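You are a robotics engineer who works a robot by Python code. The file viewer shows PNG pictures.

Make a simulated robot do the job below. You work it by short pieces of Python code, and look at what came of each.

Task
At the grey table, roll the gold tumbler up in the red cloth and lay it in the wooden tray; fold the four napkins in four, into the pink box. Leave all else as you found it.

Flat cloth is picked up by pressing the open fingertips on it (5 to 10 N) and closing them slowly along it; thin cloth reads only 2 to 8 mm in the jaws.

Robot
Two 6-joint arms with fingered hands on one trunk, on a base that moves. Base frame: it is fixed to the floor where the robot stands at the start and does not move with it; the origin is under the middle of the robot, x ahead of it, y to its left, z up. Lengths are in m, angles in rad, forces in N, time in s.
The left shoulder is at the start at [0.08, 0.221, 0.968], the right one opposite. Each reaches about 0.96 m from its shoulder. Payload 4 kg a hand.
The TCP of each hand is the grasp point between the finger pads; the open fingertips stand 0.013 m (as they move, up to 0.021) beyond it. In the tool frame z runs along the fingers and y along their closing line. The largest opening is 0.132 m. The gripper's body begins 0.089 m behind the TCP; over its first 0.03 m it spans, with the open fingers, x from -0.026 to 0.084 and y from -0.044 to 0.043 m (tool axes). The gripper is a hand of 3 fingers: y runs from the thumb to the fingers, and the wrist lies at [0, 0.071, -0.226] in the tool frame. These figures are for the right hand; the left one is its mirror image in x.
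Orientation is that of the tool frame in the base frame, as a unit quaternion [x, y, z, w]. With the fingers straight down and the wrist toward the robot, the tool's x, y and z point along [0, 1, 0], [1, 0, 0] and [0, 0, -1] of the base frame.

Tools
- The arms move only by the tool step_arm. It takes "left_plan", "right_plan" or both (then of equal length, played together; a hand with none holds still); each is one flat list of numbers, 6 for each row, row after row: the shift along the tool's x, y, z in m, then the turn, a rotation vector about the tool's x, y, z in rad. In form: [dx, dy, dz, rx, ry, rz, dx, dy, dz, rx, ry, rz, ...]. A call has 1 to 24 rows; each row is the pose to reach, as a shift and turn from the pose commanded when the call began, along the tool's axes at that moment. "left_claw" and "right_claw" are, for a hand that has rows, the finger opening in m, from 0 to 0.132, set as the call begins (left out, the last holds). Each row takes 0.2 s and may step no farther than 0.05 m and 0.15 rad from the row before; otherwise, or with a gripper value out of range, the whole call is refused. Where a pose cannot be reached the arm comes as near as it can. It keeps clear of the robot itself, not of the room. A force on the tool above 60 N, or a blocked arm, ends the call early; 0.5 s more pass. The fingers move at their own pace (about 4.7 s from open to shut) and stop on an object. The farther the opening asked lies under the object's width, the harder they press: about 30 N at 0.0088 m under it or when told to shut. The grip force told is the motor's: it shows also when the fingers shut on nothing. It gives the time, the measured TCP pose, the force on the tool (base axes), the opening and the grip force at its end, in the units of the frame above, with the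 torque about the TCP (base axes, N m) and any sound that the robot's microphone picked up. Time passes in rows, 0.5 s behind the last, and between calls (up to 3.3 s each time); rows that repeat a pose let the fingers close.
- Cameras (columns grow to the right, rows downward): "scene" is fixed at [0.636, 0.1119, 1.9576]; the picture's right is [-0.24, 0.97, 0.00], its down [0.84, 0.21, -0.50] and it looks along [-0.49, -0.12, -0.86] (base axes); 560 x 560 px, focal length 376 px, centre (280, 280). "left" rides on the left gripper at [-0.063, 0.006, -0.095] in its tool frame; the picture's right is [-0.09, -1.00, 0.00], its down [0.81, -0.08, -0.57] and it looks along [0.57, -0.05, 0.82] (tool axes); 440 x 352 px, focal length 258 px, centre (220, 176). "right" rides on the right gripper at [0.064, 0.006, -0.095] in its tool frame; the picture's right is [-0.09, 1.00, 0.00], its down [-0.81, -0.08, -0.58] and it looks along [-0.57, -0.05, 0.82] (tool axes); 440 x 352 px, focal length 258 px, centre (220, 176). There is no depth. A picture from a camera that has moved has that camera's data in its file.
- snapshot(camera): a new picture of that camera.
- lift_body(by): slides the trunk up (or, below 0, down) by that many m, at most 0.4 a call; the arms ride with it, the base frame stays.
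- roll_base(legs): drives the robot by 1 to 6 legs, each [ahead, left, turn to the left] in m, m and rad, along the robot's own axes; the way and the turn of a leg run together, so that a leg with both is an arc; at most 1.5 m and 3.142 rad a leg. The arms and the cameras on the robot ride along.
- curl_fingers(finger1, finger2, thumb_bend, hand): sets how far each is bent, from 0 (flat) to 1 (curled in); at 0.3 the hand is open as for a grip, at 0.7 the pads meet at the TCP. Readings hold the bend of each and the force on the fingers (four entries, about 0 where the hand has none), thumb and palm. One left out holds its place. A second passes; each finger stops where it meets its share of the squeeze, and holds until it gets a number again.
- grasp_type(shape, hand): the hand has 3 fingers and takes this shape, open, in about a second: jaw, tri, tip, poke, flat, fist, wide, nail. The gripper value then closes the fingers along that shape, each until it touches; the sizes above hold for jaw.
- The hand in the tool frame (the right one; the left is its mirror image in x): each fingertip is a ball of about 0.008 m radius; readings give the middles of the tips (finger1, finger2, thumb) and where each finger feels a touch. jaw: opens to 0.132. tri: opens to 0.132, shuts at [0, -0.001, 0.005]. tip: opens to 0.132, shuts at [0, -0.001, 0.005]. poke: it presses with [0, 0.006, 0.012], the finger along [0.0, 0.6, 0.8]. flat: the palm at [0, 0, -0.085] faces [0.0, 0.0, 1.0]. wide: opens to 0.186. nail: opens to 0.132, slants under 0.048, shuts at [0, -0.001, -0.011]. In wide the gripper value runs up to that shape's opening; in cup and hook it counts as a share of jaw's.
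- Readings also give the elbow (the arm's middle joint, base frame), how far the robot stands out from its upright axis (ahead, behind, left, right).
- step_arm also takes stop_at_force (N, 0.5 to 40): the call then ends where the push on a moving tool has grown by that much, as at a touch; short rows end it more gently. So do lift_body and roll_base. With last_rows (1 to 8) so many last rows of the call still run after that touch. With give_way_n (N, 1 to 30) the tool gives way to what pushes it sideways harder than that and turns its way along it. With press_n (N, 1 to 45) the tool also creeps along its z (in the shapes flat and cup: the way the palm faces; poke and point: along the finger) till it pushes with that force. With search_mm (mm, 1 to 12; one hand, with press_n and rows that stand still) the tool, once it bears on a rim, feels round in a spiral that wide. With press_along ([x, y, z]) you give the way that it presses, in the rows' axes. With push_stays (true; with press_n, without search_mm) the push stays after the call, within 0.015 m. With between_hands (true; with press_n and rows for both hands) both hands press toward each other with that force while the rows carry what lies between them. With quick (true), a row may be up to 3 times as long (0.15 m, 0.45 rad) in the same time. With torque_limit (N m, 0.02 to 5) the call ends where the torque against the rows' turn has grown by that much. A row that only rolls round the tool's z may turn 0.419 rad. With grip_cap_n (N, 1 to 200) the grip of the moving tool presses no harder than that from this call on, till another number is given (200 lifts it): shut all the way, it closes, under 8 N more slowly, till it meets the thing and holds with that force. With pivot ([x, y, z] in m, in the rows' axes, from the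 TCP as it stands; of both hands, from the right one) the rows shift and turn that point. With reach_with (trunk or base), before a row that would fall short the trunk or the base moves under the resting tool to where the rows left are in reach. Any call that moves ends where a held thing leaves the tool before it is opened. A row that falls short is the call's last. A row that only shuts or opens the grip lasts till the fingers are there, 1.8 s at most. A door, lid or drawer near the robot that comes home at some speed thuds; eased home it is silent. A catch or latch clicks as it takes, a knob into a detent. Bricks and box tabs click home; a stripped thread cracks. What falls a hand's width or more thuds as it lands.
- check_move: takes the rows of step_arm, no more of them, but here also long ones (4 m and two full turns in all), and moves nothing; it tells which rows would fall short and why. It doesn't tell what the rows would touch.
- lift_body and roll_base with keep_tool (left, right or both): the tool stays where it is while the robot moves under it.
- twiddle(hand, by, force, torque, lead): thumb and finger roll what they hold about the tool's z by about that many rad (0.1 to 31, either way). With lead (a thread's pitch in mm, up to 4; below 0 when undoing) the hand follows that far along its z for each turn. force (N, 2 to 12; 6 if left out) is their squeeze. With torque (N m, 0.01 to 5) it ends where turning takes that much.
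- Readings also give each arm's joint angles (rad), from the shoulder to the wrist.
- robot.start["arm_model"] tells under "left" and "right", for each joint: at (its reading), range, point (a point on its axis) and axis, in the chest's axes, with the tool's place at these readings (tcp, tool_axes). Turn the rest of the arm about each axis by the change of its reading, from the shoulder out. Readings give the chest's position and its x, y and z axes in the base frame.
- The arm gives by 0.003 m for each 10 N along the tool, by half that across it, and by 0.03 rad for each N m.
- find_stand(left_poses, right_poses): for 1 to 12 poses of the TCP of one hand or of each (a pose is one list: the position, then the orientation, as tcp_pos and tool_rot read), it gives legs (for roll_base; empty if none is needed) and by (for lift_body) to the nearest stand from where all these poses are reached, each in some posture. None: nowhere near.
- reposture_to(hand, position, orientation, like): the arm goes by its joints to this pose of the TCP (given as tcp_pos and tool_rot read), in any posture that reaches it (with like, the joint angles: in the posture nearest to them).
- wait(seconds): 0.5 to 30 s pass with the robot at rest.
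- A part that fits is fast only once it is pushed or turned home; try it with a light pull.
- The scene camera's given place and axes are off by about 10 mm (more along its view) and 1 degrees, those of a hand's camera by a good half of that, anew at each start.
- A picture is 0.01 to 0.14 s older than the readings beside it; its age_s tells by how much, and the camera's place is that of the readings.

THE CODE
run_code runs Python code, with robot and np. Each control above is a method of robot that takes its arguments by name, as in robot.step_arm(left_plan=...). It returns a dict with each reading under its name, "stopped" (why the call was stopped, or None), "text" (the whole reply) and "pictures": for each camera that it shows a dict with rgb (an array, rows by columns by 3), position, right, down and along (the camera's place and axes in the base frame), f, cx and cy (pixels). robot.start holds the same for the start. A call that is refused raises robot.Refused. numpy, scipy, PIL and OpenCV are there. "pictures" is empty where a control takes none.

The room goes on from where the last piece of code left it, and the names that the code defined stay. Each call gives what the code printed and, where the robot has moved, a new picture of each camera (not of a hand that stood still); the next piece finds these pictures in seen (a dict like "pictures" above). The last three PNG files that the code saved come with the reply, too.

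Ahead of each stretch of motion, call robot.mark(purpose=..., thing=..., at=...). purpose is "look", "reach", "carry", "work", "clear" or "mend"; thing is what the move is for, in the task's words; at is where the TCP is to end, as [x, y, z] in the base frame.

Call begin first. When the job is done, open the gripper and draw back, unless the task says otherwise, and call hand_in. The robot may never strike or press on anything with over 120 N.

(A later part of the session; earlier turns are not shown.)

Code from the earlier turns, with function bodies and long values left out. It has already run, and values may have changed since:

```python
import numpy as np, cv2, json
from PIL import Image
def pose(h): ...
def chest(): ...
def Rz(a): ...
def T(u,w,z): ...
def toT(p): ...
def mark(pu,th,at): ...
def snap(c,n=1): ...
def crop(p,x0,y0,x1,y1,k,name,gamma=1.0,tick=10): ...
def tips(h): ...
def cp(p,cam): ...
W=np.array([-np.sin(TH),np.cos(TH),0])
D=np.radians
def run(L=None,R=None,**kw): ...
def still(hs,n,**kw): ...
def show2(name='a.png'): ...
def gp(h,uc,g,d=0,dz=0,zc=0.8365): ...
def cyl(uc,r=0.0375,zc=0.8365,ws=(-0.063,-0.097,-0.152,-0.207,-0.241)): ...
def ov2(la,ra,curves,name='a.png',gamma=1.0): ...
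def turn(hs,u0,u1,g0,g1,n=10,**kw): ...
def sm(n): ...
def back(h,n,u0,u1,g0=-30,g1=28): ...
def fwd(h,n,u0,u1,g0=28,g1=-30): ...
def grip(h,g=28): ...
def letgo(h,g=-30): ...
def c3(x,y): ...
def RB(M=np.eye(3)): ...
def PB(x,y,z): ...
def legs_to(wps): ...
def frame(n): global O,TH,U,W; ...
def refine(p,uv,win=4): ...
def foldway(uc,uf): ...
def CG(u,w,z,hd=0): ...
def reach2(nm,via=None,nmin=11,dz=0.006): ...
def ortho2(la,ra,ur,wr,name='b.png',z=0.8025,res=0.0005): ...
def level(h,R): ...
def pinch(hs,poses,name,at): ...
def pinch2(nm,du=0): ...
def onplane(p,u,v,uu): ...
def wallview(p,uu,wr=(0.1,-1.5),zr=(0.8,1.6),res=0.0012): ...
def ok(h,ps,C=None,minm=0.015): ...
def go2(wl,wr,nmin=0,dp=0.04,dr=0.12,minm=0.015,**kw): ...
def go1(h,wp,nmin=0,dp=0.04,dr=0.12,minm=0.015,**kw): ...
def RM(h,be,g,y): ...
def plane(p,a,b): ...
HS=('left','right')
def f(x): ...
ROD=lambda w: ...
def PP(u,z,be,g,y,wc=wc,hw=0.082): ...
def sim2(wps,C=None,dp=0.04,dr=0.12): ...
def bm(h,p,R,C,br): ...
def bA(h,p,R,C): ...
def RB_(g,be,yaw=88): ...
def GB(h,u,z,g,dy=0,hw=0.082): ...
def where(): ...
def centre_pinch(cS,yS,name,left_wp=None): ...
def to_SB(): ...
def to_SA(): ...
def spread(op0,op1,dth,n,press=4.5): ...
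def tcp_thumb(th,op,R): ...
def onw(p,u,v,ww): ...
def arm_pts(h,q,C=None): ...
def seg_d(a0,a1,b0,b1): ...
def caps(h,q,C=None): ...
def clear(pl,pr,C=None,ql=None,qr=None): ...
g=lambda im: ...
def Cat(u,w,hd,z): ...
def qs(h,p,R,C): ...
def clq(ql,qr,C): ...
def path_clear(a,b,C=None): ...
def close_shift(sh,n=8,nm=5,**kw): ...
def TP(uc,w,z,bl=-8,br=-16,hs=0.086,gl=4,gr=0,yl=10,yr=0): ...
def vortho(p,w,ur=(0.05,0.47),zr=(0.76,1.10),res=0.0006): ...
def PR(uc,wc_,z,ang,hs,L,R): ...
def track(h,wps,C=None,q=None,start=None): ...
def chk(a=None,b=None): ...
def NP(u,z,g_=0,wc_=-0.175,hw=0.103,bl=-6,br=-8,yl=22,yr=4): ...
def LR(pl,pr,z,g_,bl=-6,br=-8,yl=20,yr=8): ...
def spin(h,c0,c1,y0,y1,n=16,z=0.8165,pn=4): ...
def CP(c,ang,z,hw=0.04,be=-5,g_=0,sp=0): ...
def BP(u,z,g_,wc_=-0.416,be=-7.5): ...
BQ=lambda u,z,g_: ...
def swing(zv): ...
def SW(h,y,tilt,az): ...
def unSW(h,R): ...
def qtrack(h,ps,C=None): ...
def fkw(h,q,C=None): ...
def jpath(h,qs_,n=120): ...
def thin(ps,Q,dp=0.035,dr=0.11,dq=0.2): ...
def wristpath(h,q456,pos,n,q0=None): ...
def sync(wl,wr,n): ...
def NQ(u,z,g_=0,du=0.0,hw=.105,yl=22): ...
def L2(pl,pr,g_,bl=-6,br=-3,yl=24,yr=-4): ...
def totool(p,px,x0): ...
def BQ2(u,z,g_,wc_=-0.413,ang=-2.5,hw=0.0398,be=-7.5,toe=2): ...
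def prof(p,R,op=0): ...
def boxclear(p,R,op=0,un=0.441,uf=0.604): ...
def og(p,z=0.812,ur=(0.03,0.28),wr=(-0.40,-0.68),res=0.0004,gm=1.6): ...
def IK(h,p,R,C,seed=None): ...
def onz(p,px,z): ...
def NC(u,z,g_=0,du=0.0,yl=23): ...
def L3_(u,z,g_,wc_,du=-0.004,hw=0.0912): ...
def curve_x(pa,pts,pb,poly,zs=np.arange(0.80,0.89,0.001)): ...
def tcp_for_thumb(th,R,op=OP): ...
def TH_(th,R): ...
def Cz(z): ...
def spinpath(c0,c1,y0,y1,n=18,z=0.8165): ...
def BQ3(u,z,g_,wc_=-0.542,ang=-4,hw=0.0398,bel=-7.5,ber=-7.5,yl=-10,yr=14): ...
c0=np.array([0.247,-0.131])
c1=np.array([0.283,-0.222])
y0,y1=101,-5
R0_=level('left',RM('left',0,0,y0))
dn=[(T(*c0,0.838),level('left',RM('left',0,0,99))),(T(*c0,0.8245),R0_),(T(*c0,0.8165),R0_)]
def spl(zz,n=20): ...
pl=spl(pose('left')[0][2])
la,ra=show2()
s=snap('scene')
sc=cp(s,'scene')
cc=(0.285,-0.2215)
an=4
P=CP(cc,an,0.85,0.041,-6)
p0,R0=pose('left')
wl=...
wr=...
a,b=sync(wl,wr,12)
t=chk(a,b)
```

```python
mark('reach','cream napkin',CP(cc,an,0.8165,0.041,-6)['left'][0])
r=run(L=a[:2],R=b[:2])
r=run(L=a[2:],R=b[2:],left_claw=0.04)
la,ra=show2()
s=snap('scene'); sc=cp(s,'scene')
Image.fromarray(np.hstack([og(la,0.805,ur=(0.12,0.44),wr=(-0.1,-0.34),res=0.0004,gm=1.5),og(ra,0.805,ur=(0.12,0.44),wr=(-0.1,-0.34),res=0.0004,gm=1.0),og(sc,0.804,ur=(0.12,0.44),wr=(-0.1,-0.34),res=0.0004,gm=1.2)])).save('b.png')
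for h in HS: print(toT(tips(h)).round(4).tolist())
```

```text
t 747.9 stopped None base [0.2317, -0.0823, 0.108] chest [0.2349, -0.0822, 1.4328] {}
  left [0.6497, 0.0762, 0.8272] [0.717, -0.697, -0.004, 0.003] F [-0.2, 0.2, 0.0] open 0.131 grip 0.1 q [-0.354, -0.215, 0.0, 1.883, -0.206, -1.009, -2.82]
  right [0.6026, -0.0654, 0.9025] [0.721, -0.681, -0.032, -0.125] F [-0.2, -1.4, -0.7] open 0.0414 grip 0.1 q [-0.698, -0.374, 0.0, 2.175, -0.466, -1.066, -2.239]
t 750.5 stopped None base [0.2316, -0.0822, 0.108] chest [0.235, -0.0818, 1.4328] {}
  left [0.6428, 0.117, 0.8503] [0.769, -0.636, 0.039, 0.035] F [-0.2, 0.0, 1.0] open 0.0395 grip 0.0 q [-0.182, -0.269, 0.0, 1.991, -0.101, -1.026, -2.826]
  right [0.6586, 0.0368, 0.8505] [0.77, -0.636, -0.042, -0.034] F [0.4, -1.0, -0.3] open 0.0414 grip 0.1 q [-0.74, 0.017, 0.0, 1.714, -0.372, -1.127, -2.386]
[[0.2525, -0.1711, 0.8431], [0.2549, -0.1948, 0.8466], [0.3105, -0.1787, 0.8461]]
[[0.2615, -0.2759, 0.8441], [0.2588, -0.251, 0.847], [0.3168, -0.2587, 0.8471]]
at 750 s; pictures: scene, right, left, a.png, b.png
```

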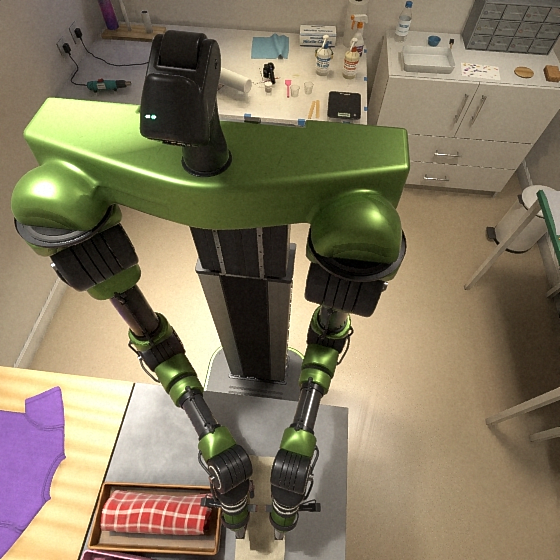

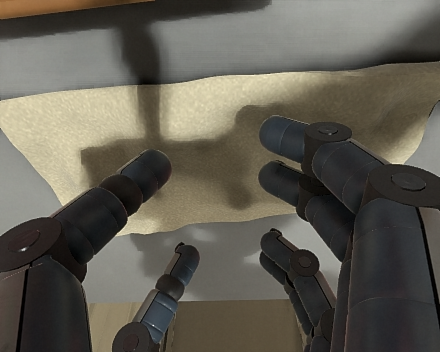

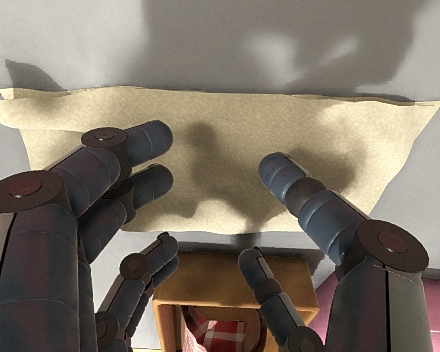

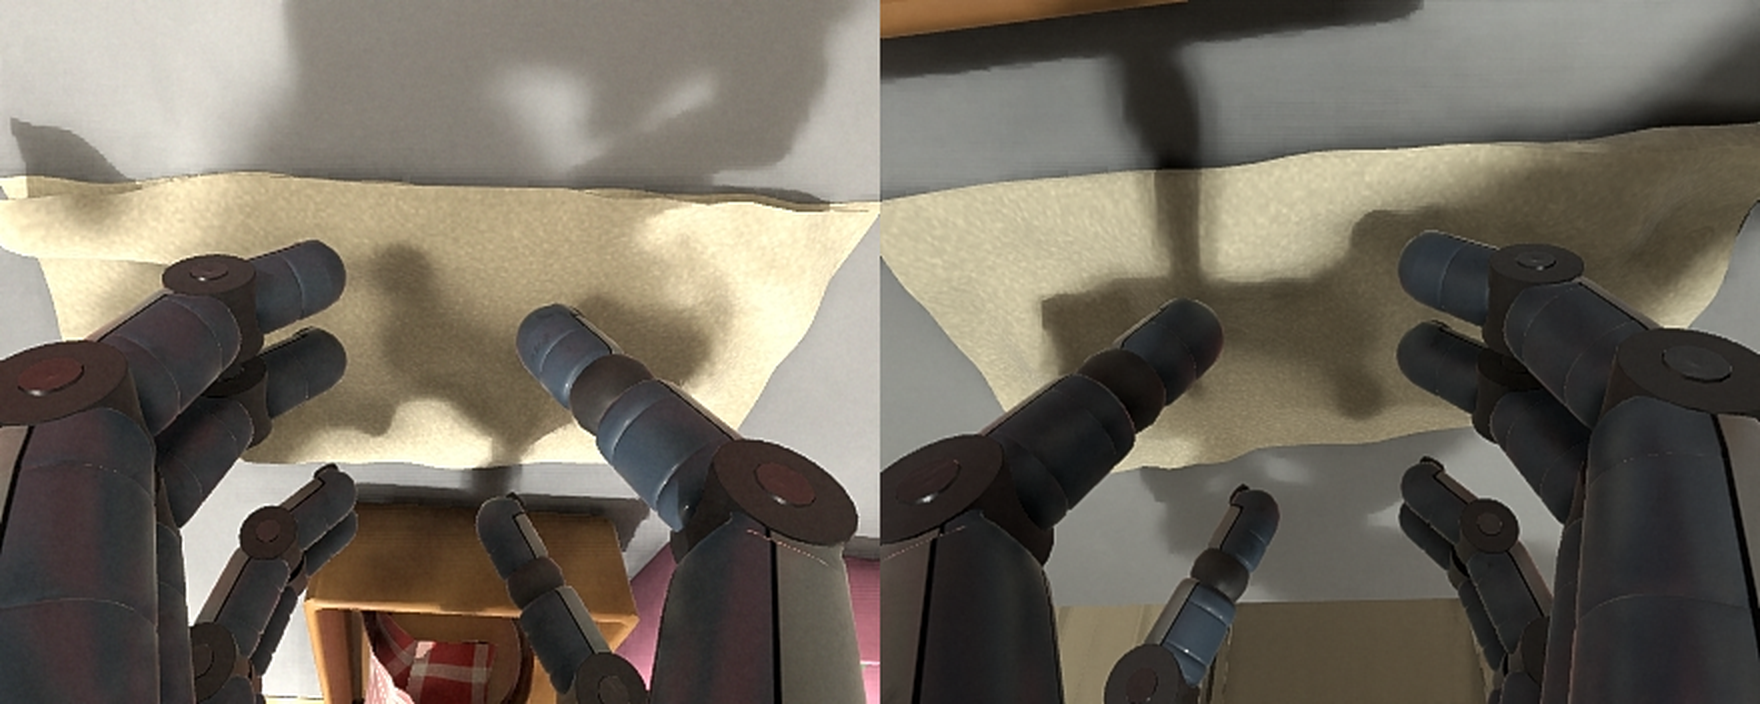

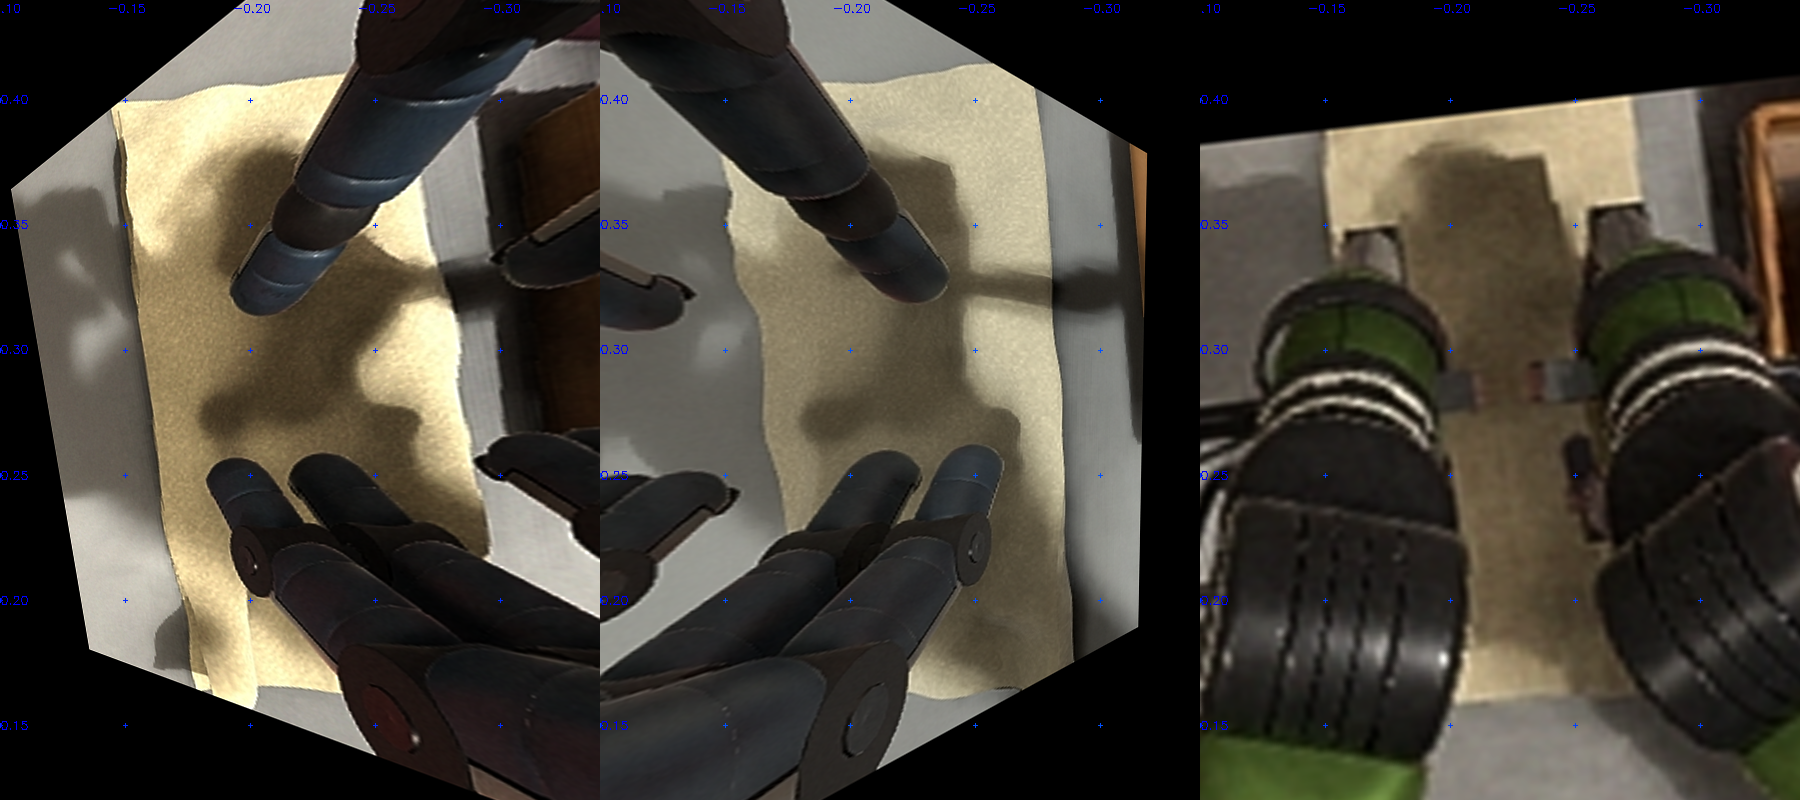

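```python
cc=(0.2852,-0.2218); an=4.5
P=CP(cc,an,0.8185,0.041,-6)
Lq={h:(P[h][0],level(h,P[h][1])) for h in HS}
a=[(Lq['left'][0]+np.array([0,0,dz]),Lq['left'][1]) for dz in(0.016,0.005,0)]
b=[(Lq['right'][0]+np.array([0,0,dz]),Lq['right'][1]) for dz in(0.016,0.005,0)]
assert ok('left',a)&ok('right',b)
r=run(L=a,R=b)
r=still(HS,4,press_n=6)
for h in HS: print(toT(tips(h)).round(4).tolist())
r=still(HS,9,press_n=6,left_claw=0,right_claw=0,grip_cap_n=10)
for h in HS: print(toT(tips(h)).round(4).tolist())
la,ra=show2()
```

```text
left n 3 err 0.0000 margin 0.18 maxdq 0.06 qend [-0.18 -0.25  1.88 -0.1  -0.96 -2.82]
right n 3 err 0.0000 margin 0.61 maxdq 0.06 qend [-0.73  0.03  1.6  -0.36 -1.06 -2.37]
t 751.5 stopped None base [0.2316, -0.0822, 0.108] chest [0.235, -0.0818, 1.4328] {}
  left [0.6437, 0.1166, 0.8187] [0.77, -0.636, 0.034, 0.041] F [-0.4, -0.1, 1.4] open 0.0395 grip 0.0 q [-0.178, -0.255, 0.0, 1.892, -0.098, -0.958, -2.82]
  right [0.6591, 0.0361, 0.8187] [0.77, -0.636, -0.048, -0.025] F [0.5, -1.2, -0.6] open 0.0414 grip 0.1 q [-0.731, 0.028, 0.0, 1.614, -0.37, -1.058, -2.363]
t 752.7 stopped None base [0.2316, -0.0823, 0.108] chest [0.234, -0.0824, 1.4329] {}
  left [0.6436, 0.116, 0.8164] [0.77, -0.636, 0.034, 0.041] F [-0.6, 0.2, 4.3] open 0.0398 grip 0.0 q [-0.178, -0.253, 0.0, 1.881, -0.099, -0.951, -2.819]
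  right [0.6593, 0.0368, 0.8152] [0.77, -0.636, -0.047, -0.025] F [0.0, -2.6, 8.2] open 0.0398 grip 0.2 q [-0.733, 0.031, 0.0, 1.597, -0.375, -1.047, -2.356]
[[0.2526, -0.1715, 0.8103], [0.2556, -0.1959, 0.8131], [0.3111, -0.1798, 0.8118]]
[[0.2621, -0.276, 0.8094], [0.2594, -0.2511, 0.8122], [0.3174, -0.2588, 0.8112]]
t 757.1 stopped None base [0.2317, -0.0822, 0.108] chest [0.234, -0.0822, 1.4328] {}
  left [0.6437, 0.1153, 0.8168] [0.77, -0.636, 0.034, 0.041] F [-0.8, -0.1, 5.7] open 0.0 grip 10.4 q [-0.182, -0.253, 0.0, 1.883, -0.101, -0.953, -2.815]
  right [0.6591, 0.0371, 0.8152] [0.77, -0.636, -0.048, -0.026] F [0.1, -0.8, 6.1] open 0.0 grip 9.8 q [-0.731, 0.03, 0.0, 1.599, -0.374, -1.044, -2.358]
[[0.2738, -0.1714, 0.8109], [0.2759, -0.1946, 0.8119], [0.2882, -0.1821, 0.8113]]
[[0.283, -0.2736, 0.8106], [0.2834, -0.2494, 0.81], [0.297, -0.2601, 0.811]]
at 757 s; pictures: scene, right, left, a.png
```

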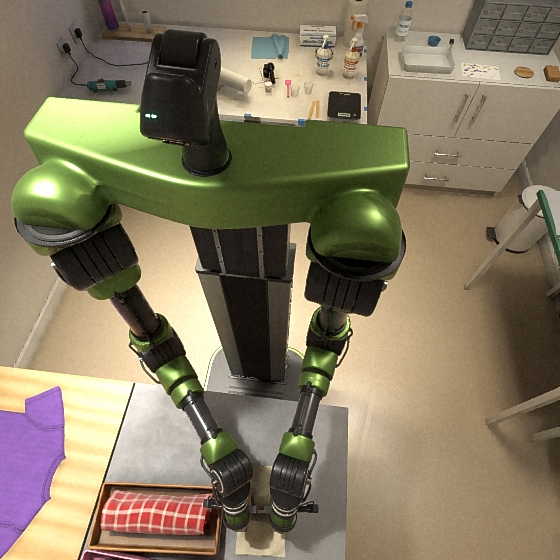

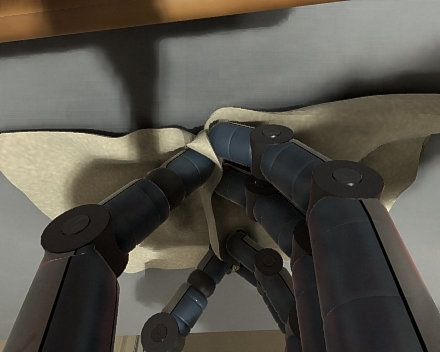

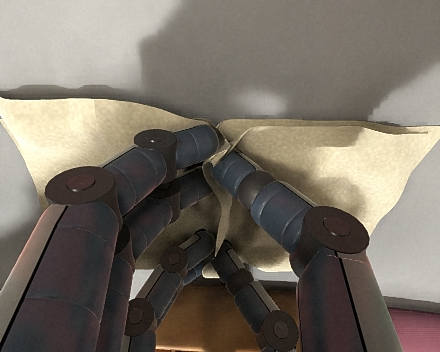

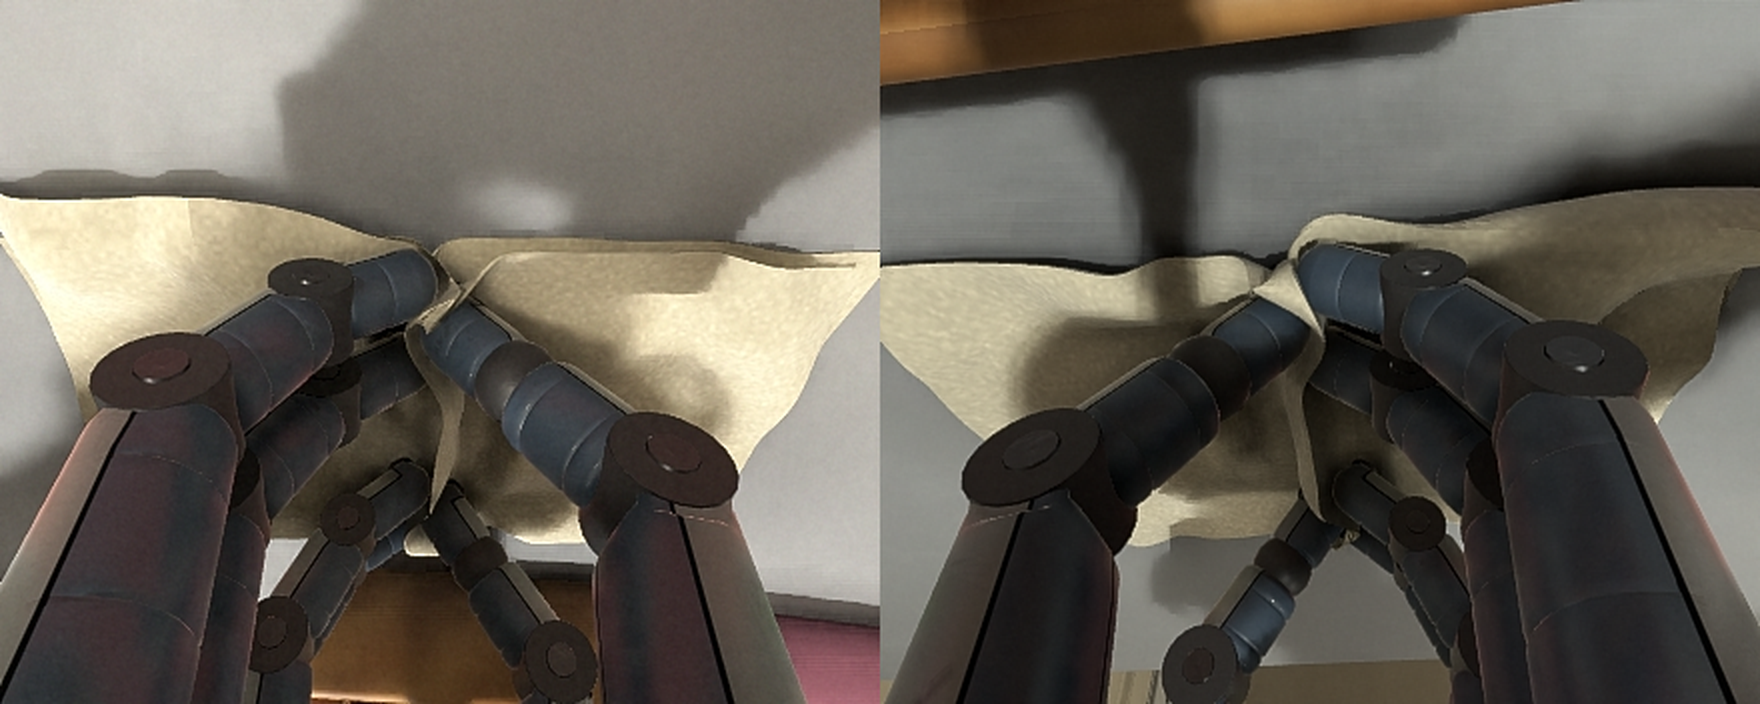

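```python
def CPl(c,ang,z,hw,be=-6,g_=0):
    return CP(c,ang,z,hw,be,g_)
ws=[CPl(cc,4.5,0.835,0.0402),CPl(cc,4.5,0.868,0.0398,-6.5)]
a,b=sync([w['left'] for w in ws],[w['right'] for w in ws],5); assert ok('left',a)&ok('right',b); print(path_clear(a,b))
mark('carry','cream napkin',BQ3(0.48,0.87,33)['left'][0])
r=run(L=a,R=b)
la,ra=show2()
```

```text
left n 5 err 0.0000 margin 0.18 maxdq 0.04 qend [-0.18 -0.26  2.03 -0.09 -1.07 -2.83]
right n 5 err 0.0000 margin 0.59 maxdq 0.04 qend [-0.73  0.02  1.75 -0.36 -1.16 -2.41]
[0.006 0.006 0.007 0.008 0.009]
t 758.9 stopped None base [0.2316, -0.0822, 0.108] chest [0.2351, -0.0818, 1.4328] {}
  left [0.6431, 0.1155, 0.8657] [0.77, -0.635, 0.043, 0.039] F [-0.1, -0.3, 0.2] open 0.0 grip 10.2 q [-0.18, -0.265, 0.0, 2.033, -0.091, -1.072, -2.826]
  right [0.6582, 0.0363, 0.8646] [0.772, -0.633, -0.046, -0.032] F [-0.2, -0.8, -0.7] open 0.0 grip 10.0 q [-0.735, 0.019, 0.0, 1.752, -0.353, -1.164, -2.414]
at 759 s; pictures: scene, right, left, a.png
```

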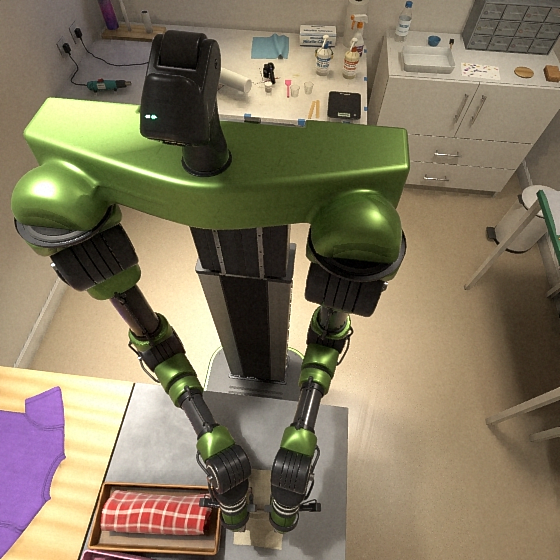

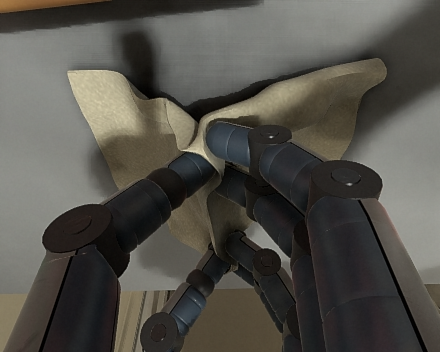

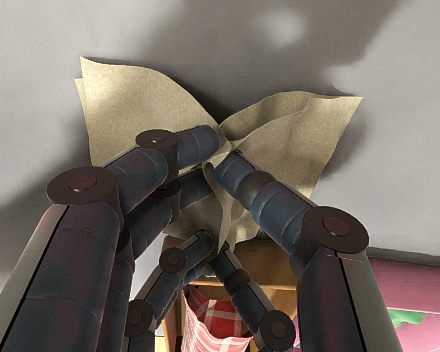

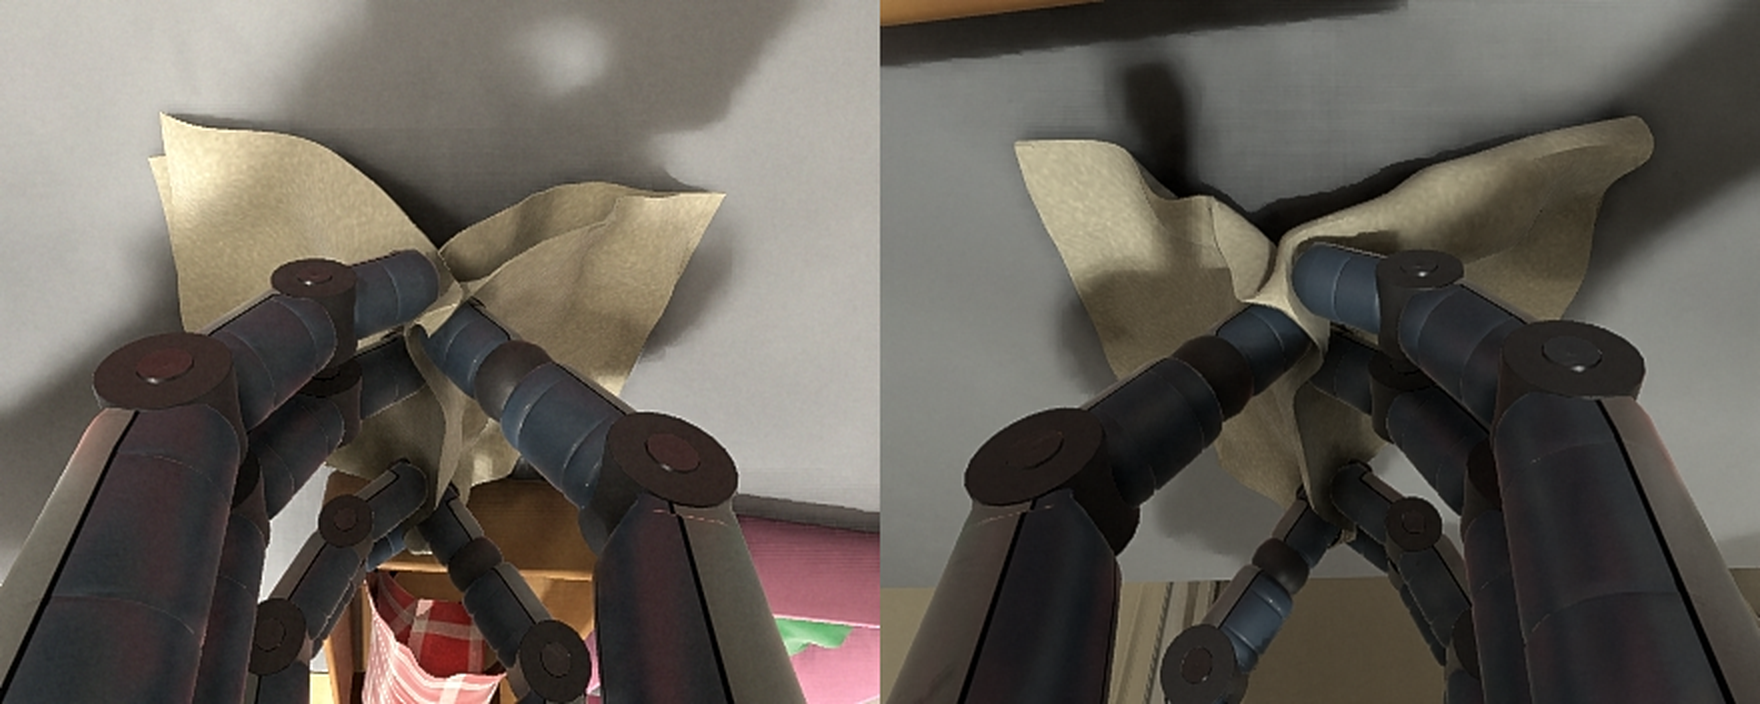

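```python
def BQ4(u,w,z,g_,ang=-4,yl=-12,yr=14,hw=0.0396,bel=-8.5,ber=-6.5):
    P=CP((u,w),ang,z,hw,0,g_)
    return {'left':(P['left'][0],RM('left',bel,g_,yl)),'right':(P['right'][0],RM('right',ber,g_,yr))}
ws=[BQ4(0.286,-0.222,0.915,0,4.5,4.5,-4.5,0.0398,-7,-7),BQ4(0.293,-0.226,0.965,1,4,4,-3.5,0.0398,-7,-7),BQ4(0.325,-0.255,1.008,3,2,1,0,0.0398,-7.5,-7),
    BQ4(0.385,-0.325,1.022,7,-1,-4,6),BQ4(0.44,-0.41,1.022,11,-3,-9,11),BQ4(0.485,-0.49,1.015,16,-4,-12,14),BQ4(0.515,-0.538,1.003,20)]
a,b=sync([w['left'] for w in ws],[w['right'] for w in ws],22); g1=ok('left',a); g2=ok('right',b); print(path_clear(a,b)); t=chk(a,b)
print(np.round([np.linalg.norm(x[0]-y[0]) for x,y in zip(a,b)],4))
```

```text
left n 22 err 0.0000 margin 0.14 maxdq 0.09 qend [-0.62  0.52  1.34 -0.33 -0.85 -2.62]
right n 22 err 0.0000 margin 0.10 maxdq 0.07 qend [ 0.03  0.2   1.82 -0.12 -0.98 -2.9 ]
[0.01  0.011 0.011 0.011 0.011 0.011 0.012 0.012 0.012 0.012 0.012 0.012 0.012 0.012 0.012 0.012 0.012 0.011 0.011 0.011 0.011 0.011]
every row is in reach
left fingertips at the last pose, as now bent (base frame): [[0.911, -0.161, 0.993], [0.908, -0.185, 0.995], [0.922, -0.174, 0.999]]
right fingertips at the last pose, as now bent (base frame): [[0.913, -0.262, 0.998], [0.916, -0.239, 0.999], [0.926, -0.252, 1.004]]
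[0.0802 0.0799 0.0796 0.0795 0.0795 0.0796 0.0796 0.0796 0.0796 0.0795 0.0794 0.0792 0.0792 0.0792 0.0792 0.0792 0.0792 0.0792 0.0792 0.0792 0.0792
 0.0792]
at 759 s; pictures: scene
```

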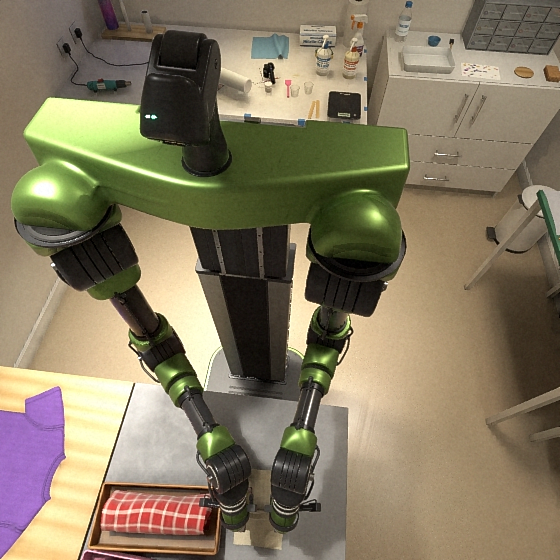

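```python
assert g1 and g2 and 'every row' in t
r=run(L=a,R=b)
la,ra=show2()
Image.fromarray(np.hstack([og(la,0.854,ur=(0.38,0.64),wr=(-0.30,-0.68),res=0.0005,gm=1.0),og(ra,0.854,ur=(0.38,0.64),wr=(-0.30,-0.68),res=0.0005,gm=1.0)])).save('b.png')
```

```text
t 764.5 stopped None base [0.2316, -0.0822, 0.108] chest [0.2372, -0.0835, 1.4328] {}
  left [0.915, -0.1724, 1.0012] [-0.652, 0.735, -0.175, 0.063] F [0.1, 1.2, 0.5] open 0.0 grip 10.2 q [-0.623, 0.515, 0.0, 1.353, -0.335, -0.857, -2.615]
  right [0.9167, -0.2513, 1.0049] [-0.656, 0.732, -0.096, 0.157] F [-0.6, 0.7, -0.6] open 0.0 grip 10.2 q [0.026, 0.194, 0.0, 1.845, -0.124, -0.986, -2.897]
at 765 s; pictures: scene, right, left, a.png, b.png
```

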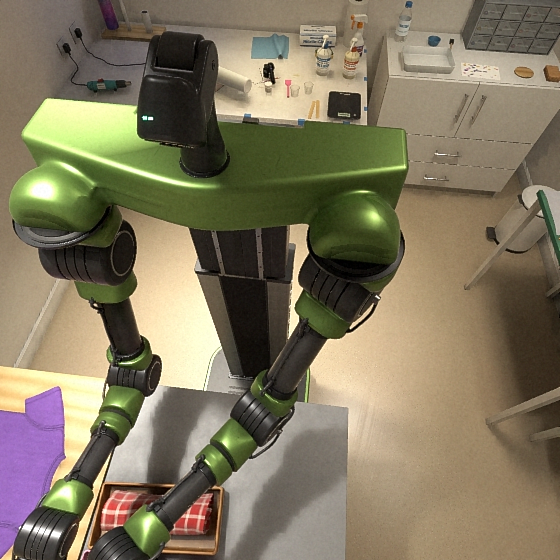

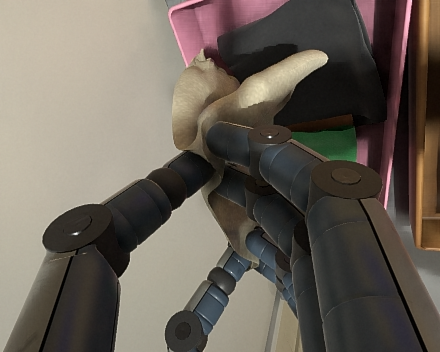

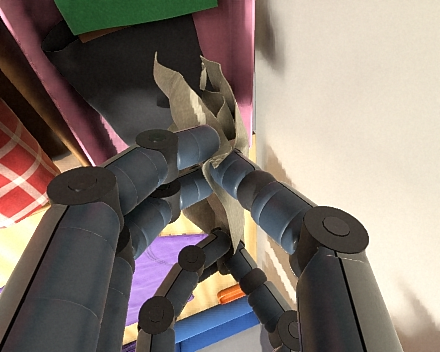

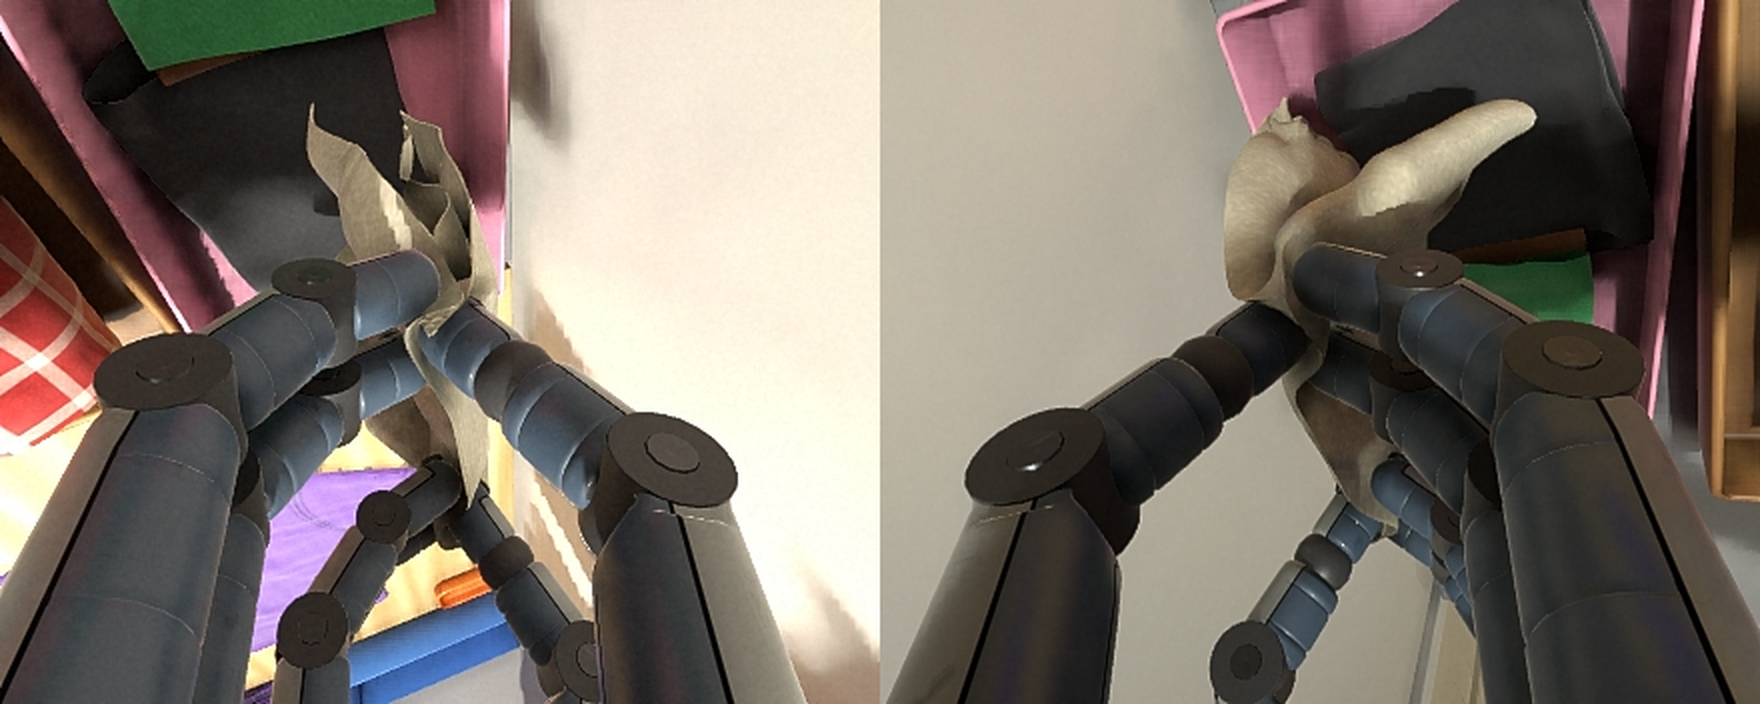

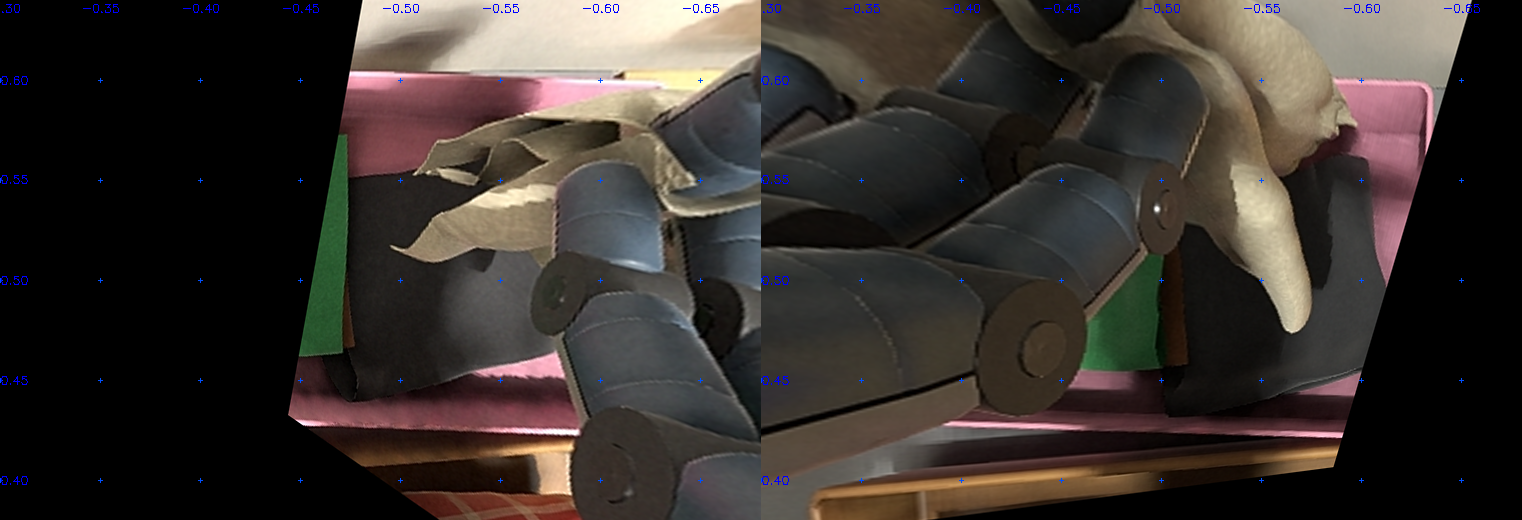

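```python
for z in(0.885,0.895,0.905):
    print(z,'nearL',onz(la,(156,52),z).round(3),'farL',onz(la,(201,56),z).round(3),'nearR',onz(ra,(326,57),z).round(3),'farR',onz(ra,(202,50),z).round(3))
print([toT(tips(h)).mean(0).round(3) for h in HS])
Image.fromarray(np.hstack([og(la,0.815,ur=(0.38,0.64),wr=(-0.40,-0.68),res=0.0004,gm=0.6),og(ra,0.815,ur=(0.38,0.64),wr=(-0.40,-0.68),res=0.0004,gm=0.6)])).save('b.png')
crop(ra,160,0,440,140,5,'a.png',gamma=0.6)
crop(la,20,0,270,170,5,'c.png',gamma=0.7)
```

```text
0.885 nearL [ 0.515 -0.484  0.885] farL [ 0.547 -0.494  0.885] nearR [ 0.473 -0.576  0.885] farR [ 0.562 -0.603  0.885]
0.895 nearL [ 0.515 -0.48   0.895] farL [ 0.545 -0.49   0.895] nearR [ 0.472 -0.579  0.895] farR [ 0.557 -0.604  0.895]
0.905 nearL [ 0.514 -0.476  0.905] farL [ 0.542 -0.486  0.905] nearR [ 0.471 -0.582  0.905] farR [ 0.552 -0.606  0.905]
[array([ 0.518, -0.499,  0.995]), array([ 0.513, -0.577,  1.   ])]
at 765 s; pictures: b.png, a.png, c.png
```

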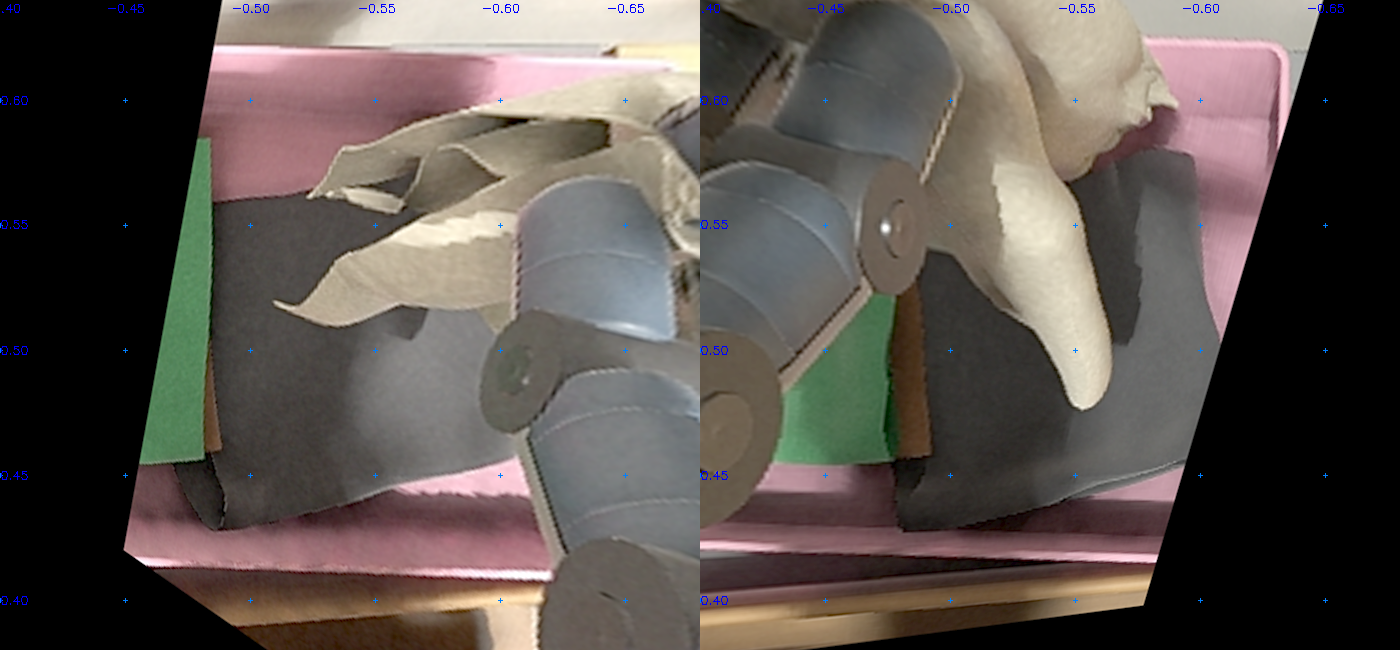

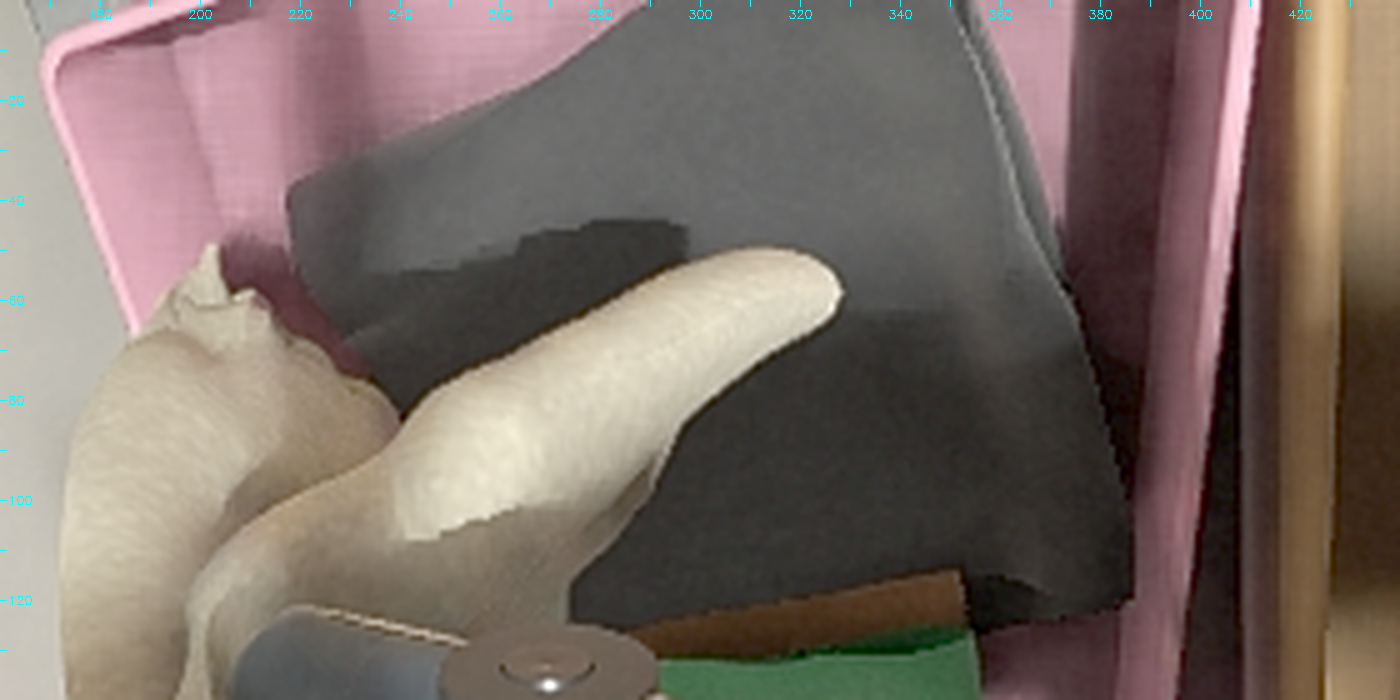

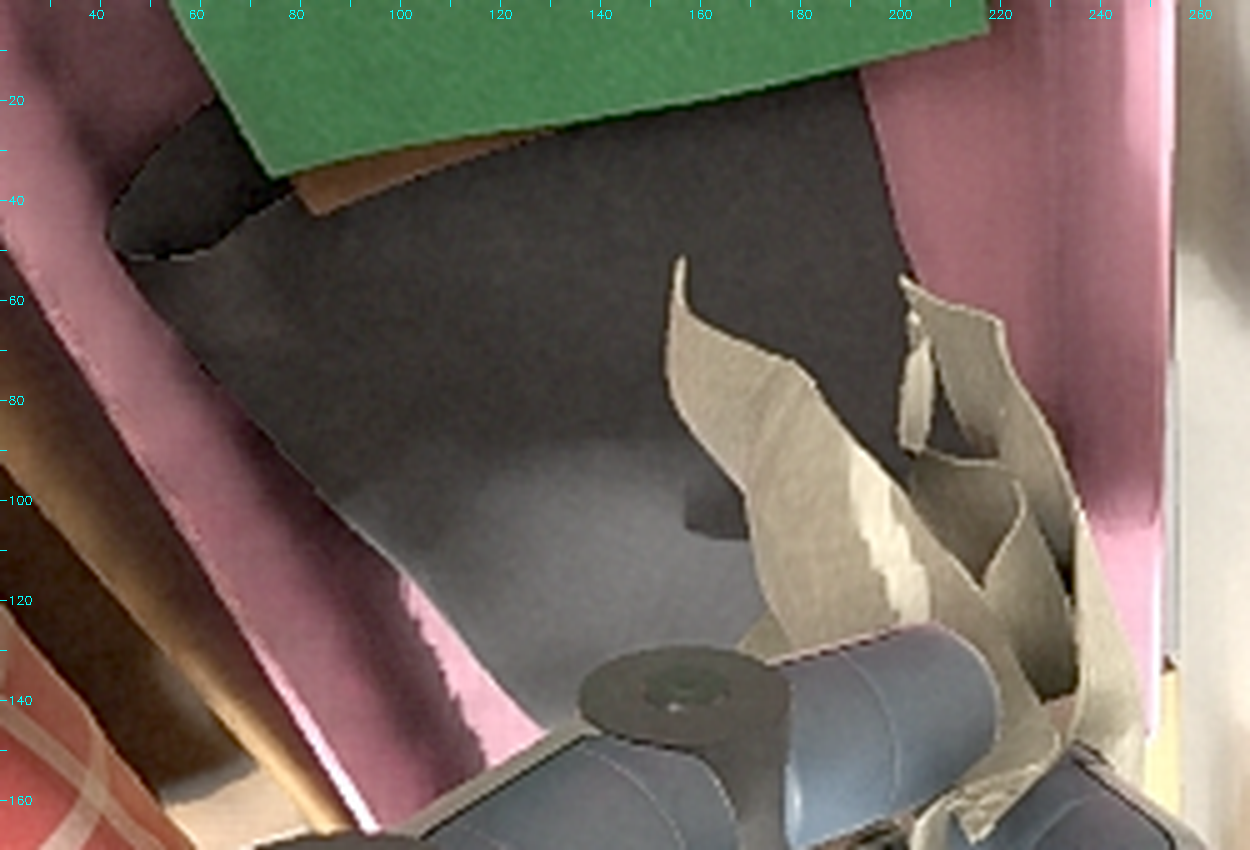

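```python
wc=-0.541
def B5(u,z,g_,w=None,**k): return BQ4(u,(wc if w is None else w)-0.03*(u-0.5),z,g_,ang=-3,**k)
PH1=[(0.532,0.982,25),(0.540,0.958,30),(0.558,0.947,33),(0.575,0.942,35)]
PH2=[(0.566,0.929,35),(0.540,0.906,35),(0.513,0.882,35),(0.492,0.866,34),(0.480,0.868,34)]
for u,z,g_ in PH1+PH2:
    P=B5(u,z,g_); C=chest(); ql,ml=IK('left',*P['left'],C); qr,mr=IK('right',*P['right'],C)
    print(u,z,g_,ml,mr,round(clq(ql,qr,C),3),ql[4].round(2),qr[4].round(2),[boxclear(*P[h],0,un=un,uf=uf).tolist() for h,un,uf in(('left',0.431,0.600),('right',0.428,0.597))])
# rim positions
for px in[(410,0),(399,100),(396,130)]: print('near rim R',onz(ra,px,0.854).round(4))
for px in[(169,14),(178,42),(187,66)]: print('far rim R',onz(ra,px,0.854).round(4))
for px in[(172,8),(190,0)]: print('right rim',onz(ra,px,0.854).round(4))
for px in[(20,44),(60,108),(80,141),(95,165)]: print('near rim L',onz(la,px,0.854).round(4))
for px in[(253,5),(252,60),(251,120)]: print('far rim L',onz(la,px,0.854).round(4))
```

```text
0.532 0.982 25 0.46 0.13 0.01 -0.69 -0.8 [[0.138, 0.129, 0.056], [0.137, 0.129, 0.062]]
0.54 0.958 30 0.6 0.18 0.01 -0.53 -0.61 [[0.122, 0.103, 0.052], [0.121, 0.104, 0.059]]
0.558 0.947 33 0.74 0.23 0.01 -0.42 -0.5 [[0.122, 0.084, 0.037], [0.12, 0.085, 0.044]]
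0.575 0.942 35 0.88 0.29 0.009 -0.35 -0.43 [[0.128, 0.073, 0.022], [0.126, 0.073, 0.028]]
0.566 0.929 35 0.95 0.31 0.009 -0.34 -0.4 [[0.112, 0.064, 0.031], [0.11, 0.065, 0.037]]
0.54 0.906 35 1.0 0.36 0.009 -0.35 -0.35 [[0.078, 0.062, 0.057], [0.076, 0.062, 0.063]]
0.513 0.882 35 1.02 0.44 0.009 -0.36 -0.3 [[0.042, 0.07, 0.084], [0.04, 0.071, 0.09]]
0.492 0.866 34 1.04 0.46 0.009 -0.38 -0.29 [[0.017, 0.087, 0.104], [0.015, 0.088, 0.111]]
0.48 0.868 34 1.09 0.44 0.009 -0.4 -0.3 [[0.012, 0.099, 0.116], [0.011, 0.1, 0.123]]
near rim R [ 0.4225 -0.5907  0.854 ]
near rim R [ 0.424  -0.5207  0.854 ]
near rim R [ 0.4244 -0.4926  0.854 ]
far rim R [ 0.5977 -0.632   0.854 ]
far rim R [ 0.5995 -0.6092  0.854 ]
far rim R [ 0.5998 -0.5871  0.854 ]
right rim [ 0.5927 -0.6352  0.854 ]
right rim [ 0.574  -0.6356  0.854 ]
near rim L [ 0.4282 -0.469   0.854 ]
near rim L [ 0.4271 -0.5201  0.854 ]
near rim L [ 0.4258 -0.5558  0.854 ]
near rim L [ 0.425  -0.5878  0.854 ]
far rim L [ 0.6028 -0.4778  0.854 ]
far rim L [ 0.6013 -0.5223  0.854 ]
far rim L [ 0.5991 -0.5899  0.854 ]
at 765 s; pictures: none, as the robot has not moved
```

```python
wc=-0.548
ws=[B5(*PH1[0],w=-0.545)]+[B5(*x) for x in PH1[1:]]
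a,b=sync([w['left'] for w in ws],[w['right'] for w in ws],10); assert ok('left',a)&ok('right',b); print(path_clear(a,b)); t=chk(a,b); assert 'every row' in t
r=run(L=a,R=b)
la,ra=show2()
```

```text
left n 10 err 0.0000 margin 0.42 maxdq 0.07 qend [-0.61  0.56  0.97 -0.89 -0.35 -2.08]
right n 10 err 0.0000 margin 0.11 maxdq 0.08 qend [ 0.03  0.2   1.52 -0.29 -0.42 -2.75]
[0.01  0.01  0.01  0.01  0.01  0.01  0.01  0.01  0.009 0.009]
every row is in reach
left fingertips at the last pose, as now bent (base frame): [[0.973, -0.166, 0.933], [0.97, -0.19, 0.935], [0.982, -0.179, 0.942]]
right fingertips at the last pose, as now bent (base frame): [[0.977, -0.268, 0.935], [0.98, -0.244, 0.936], [0.988, -0.257, 0.944]]
t 767.1 stopped None base [0.2316, -0.0822, 0.108] chest [0.2374, -0.0836, 1.4328] {}
  left [0.9738, -0.1779, 0.942] [-0.622, 0.719, -0.27, 0.15] F [-0.6, 0.8, 0.6] open 0.0 grip 9.9 q [-0.611, 0.552, 0.0, 0.99, -0.892, -0.358, -2.086]
  right [0.9797, -0.2566, 0.942] [-0.641, 0.704, -0.19, 0.24] F [-1.2, 1.4, -0.7] open 0.0 grip 9.9 q [0.033, 0.19, 0.0, 1.534, -0.279, -0.422, -2.758]
at 767 s; pictures: scene, right, left, a.png
```

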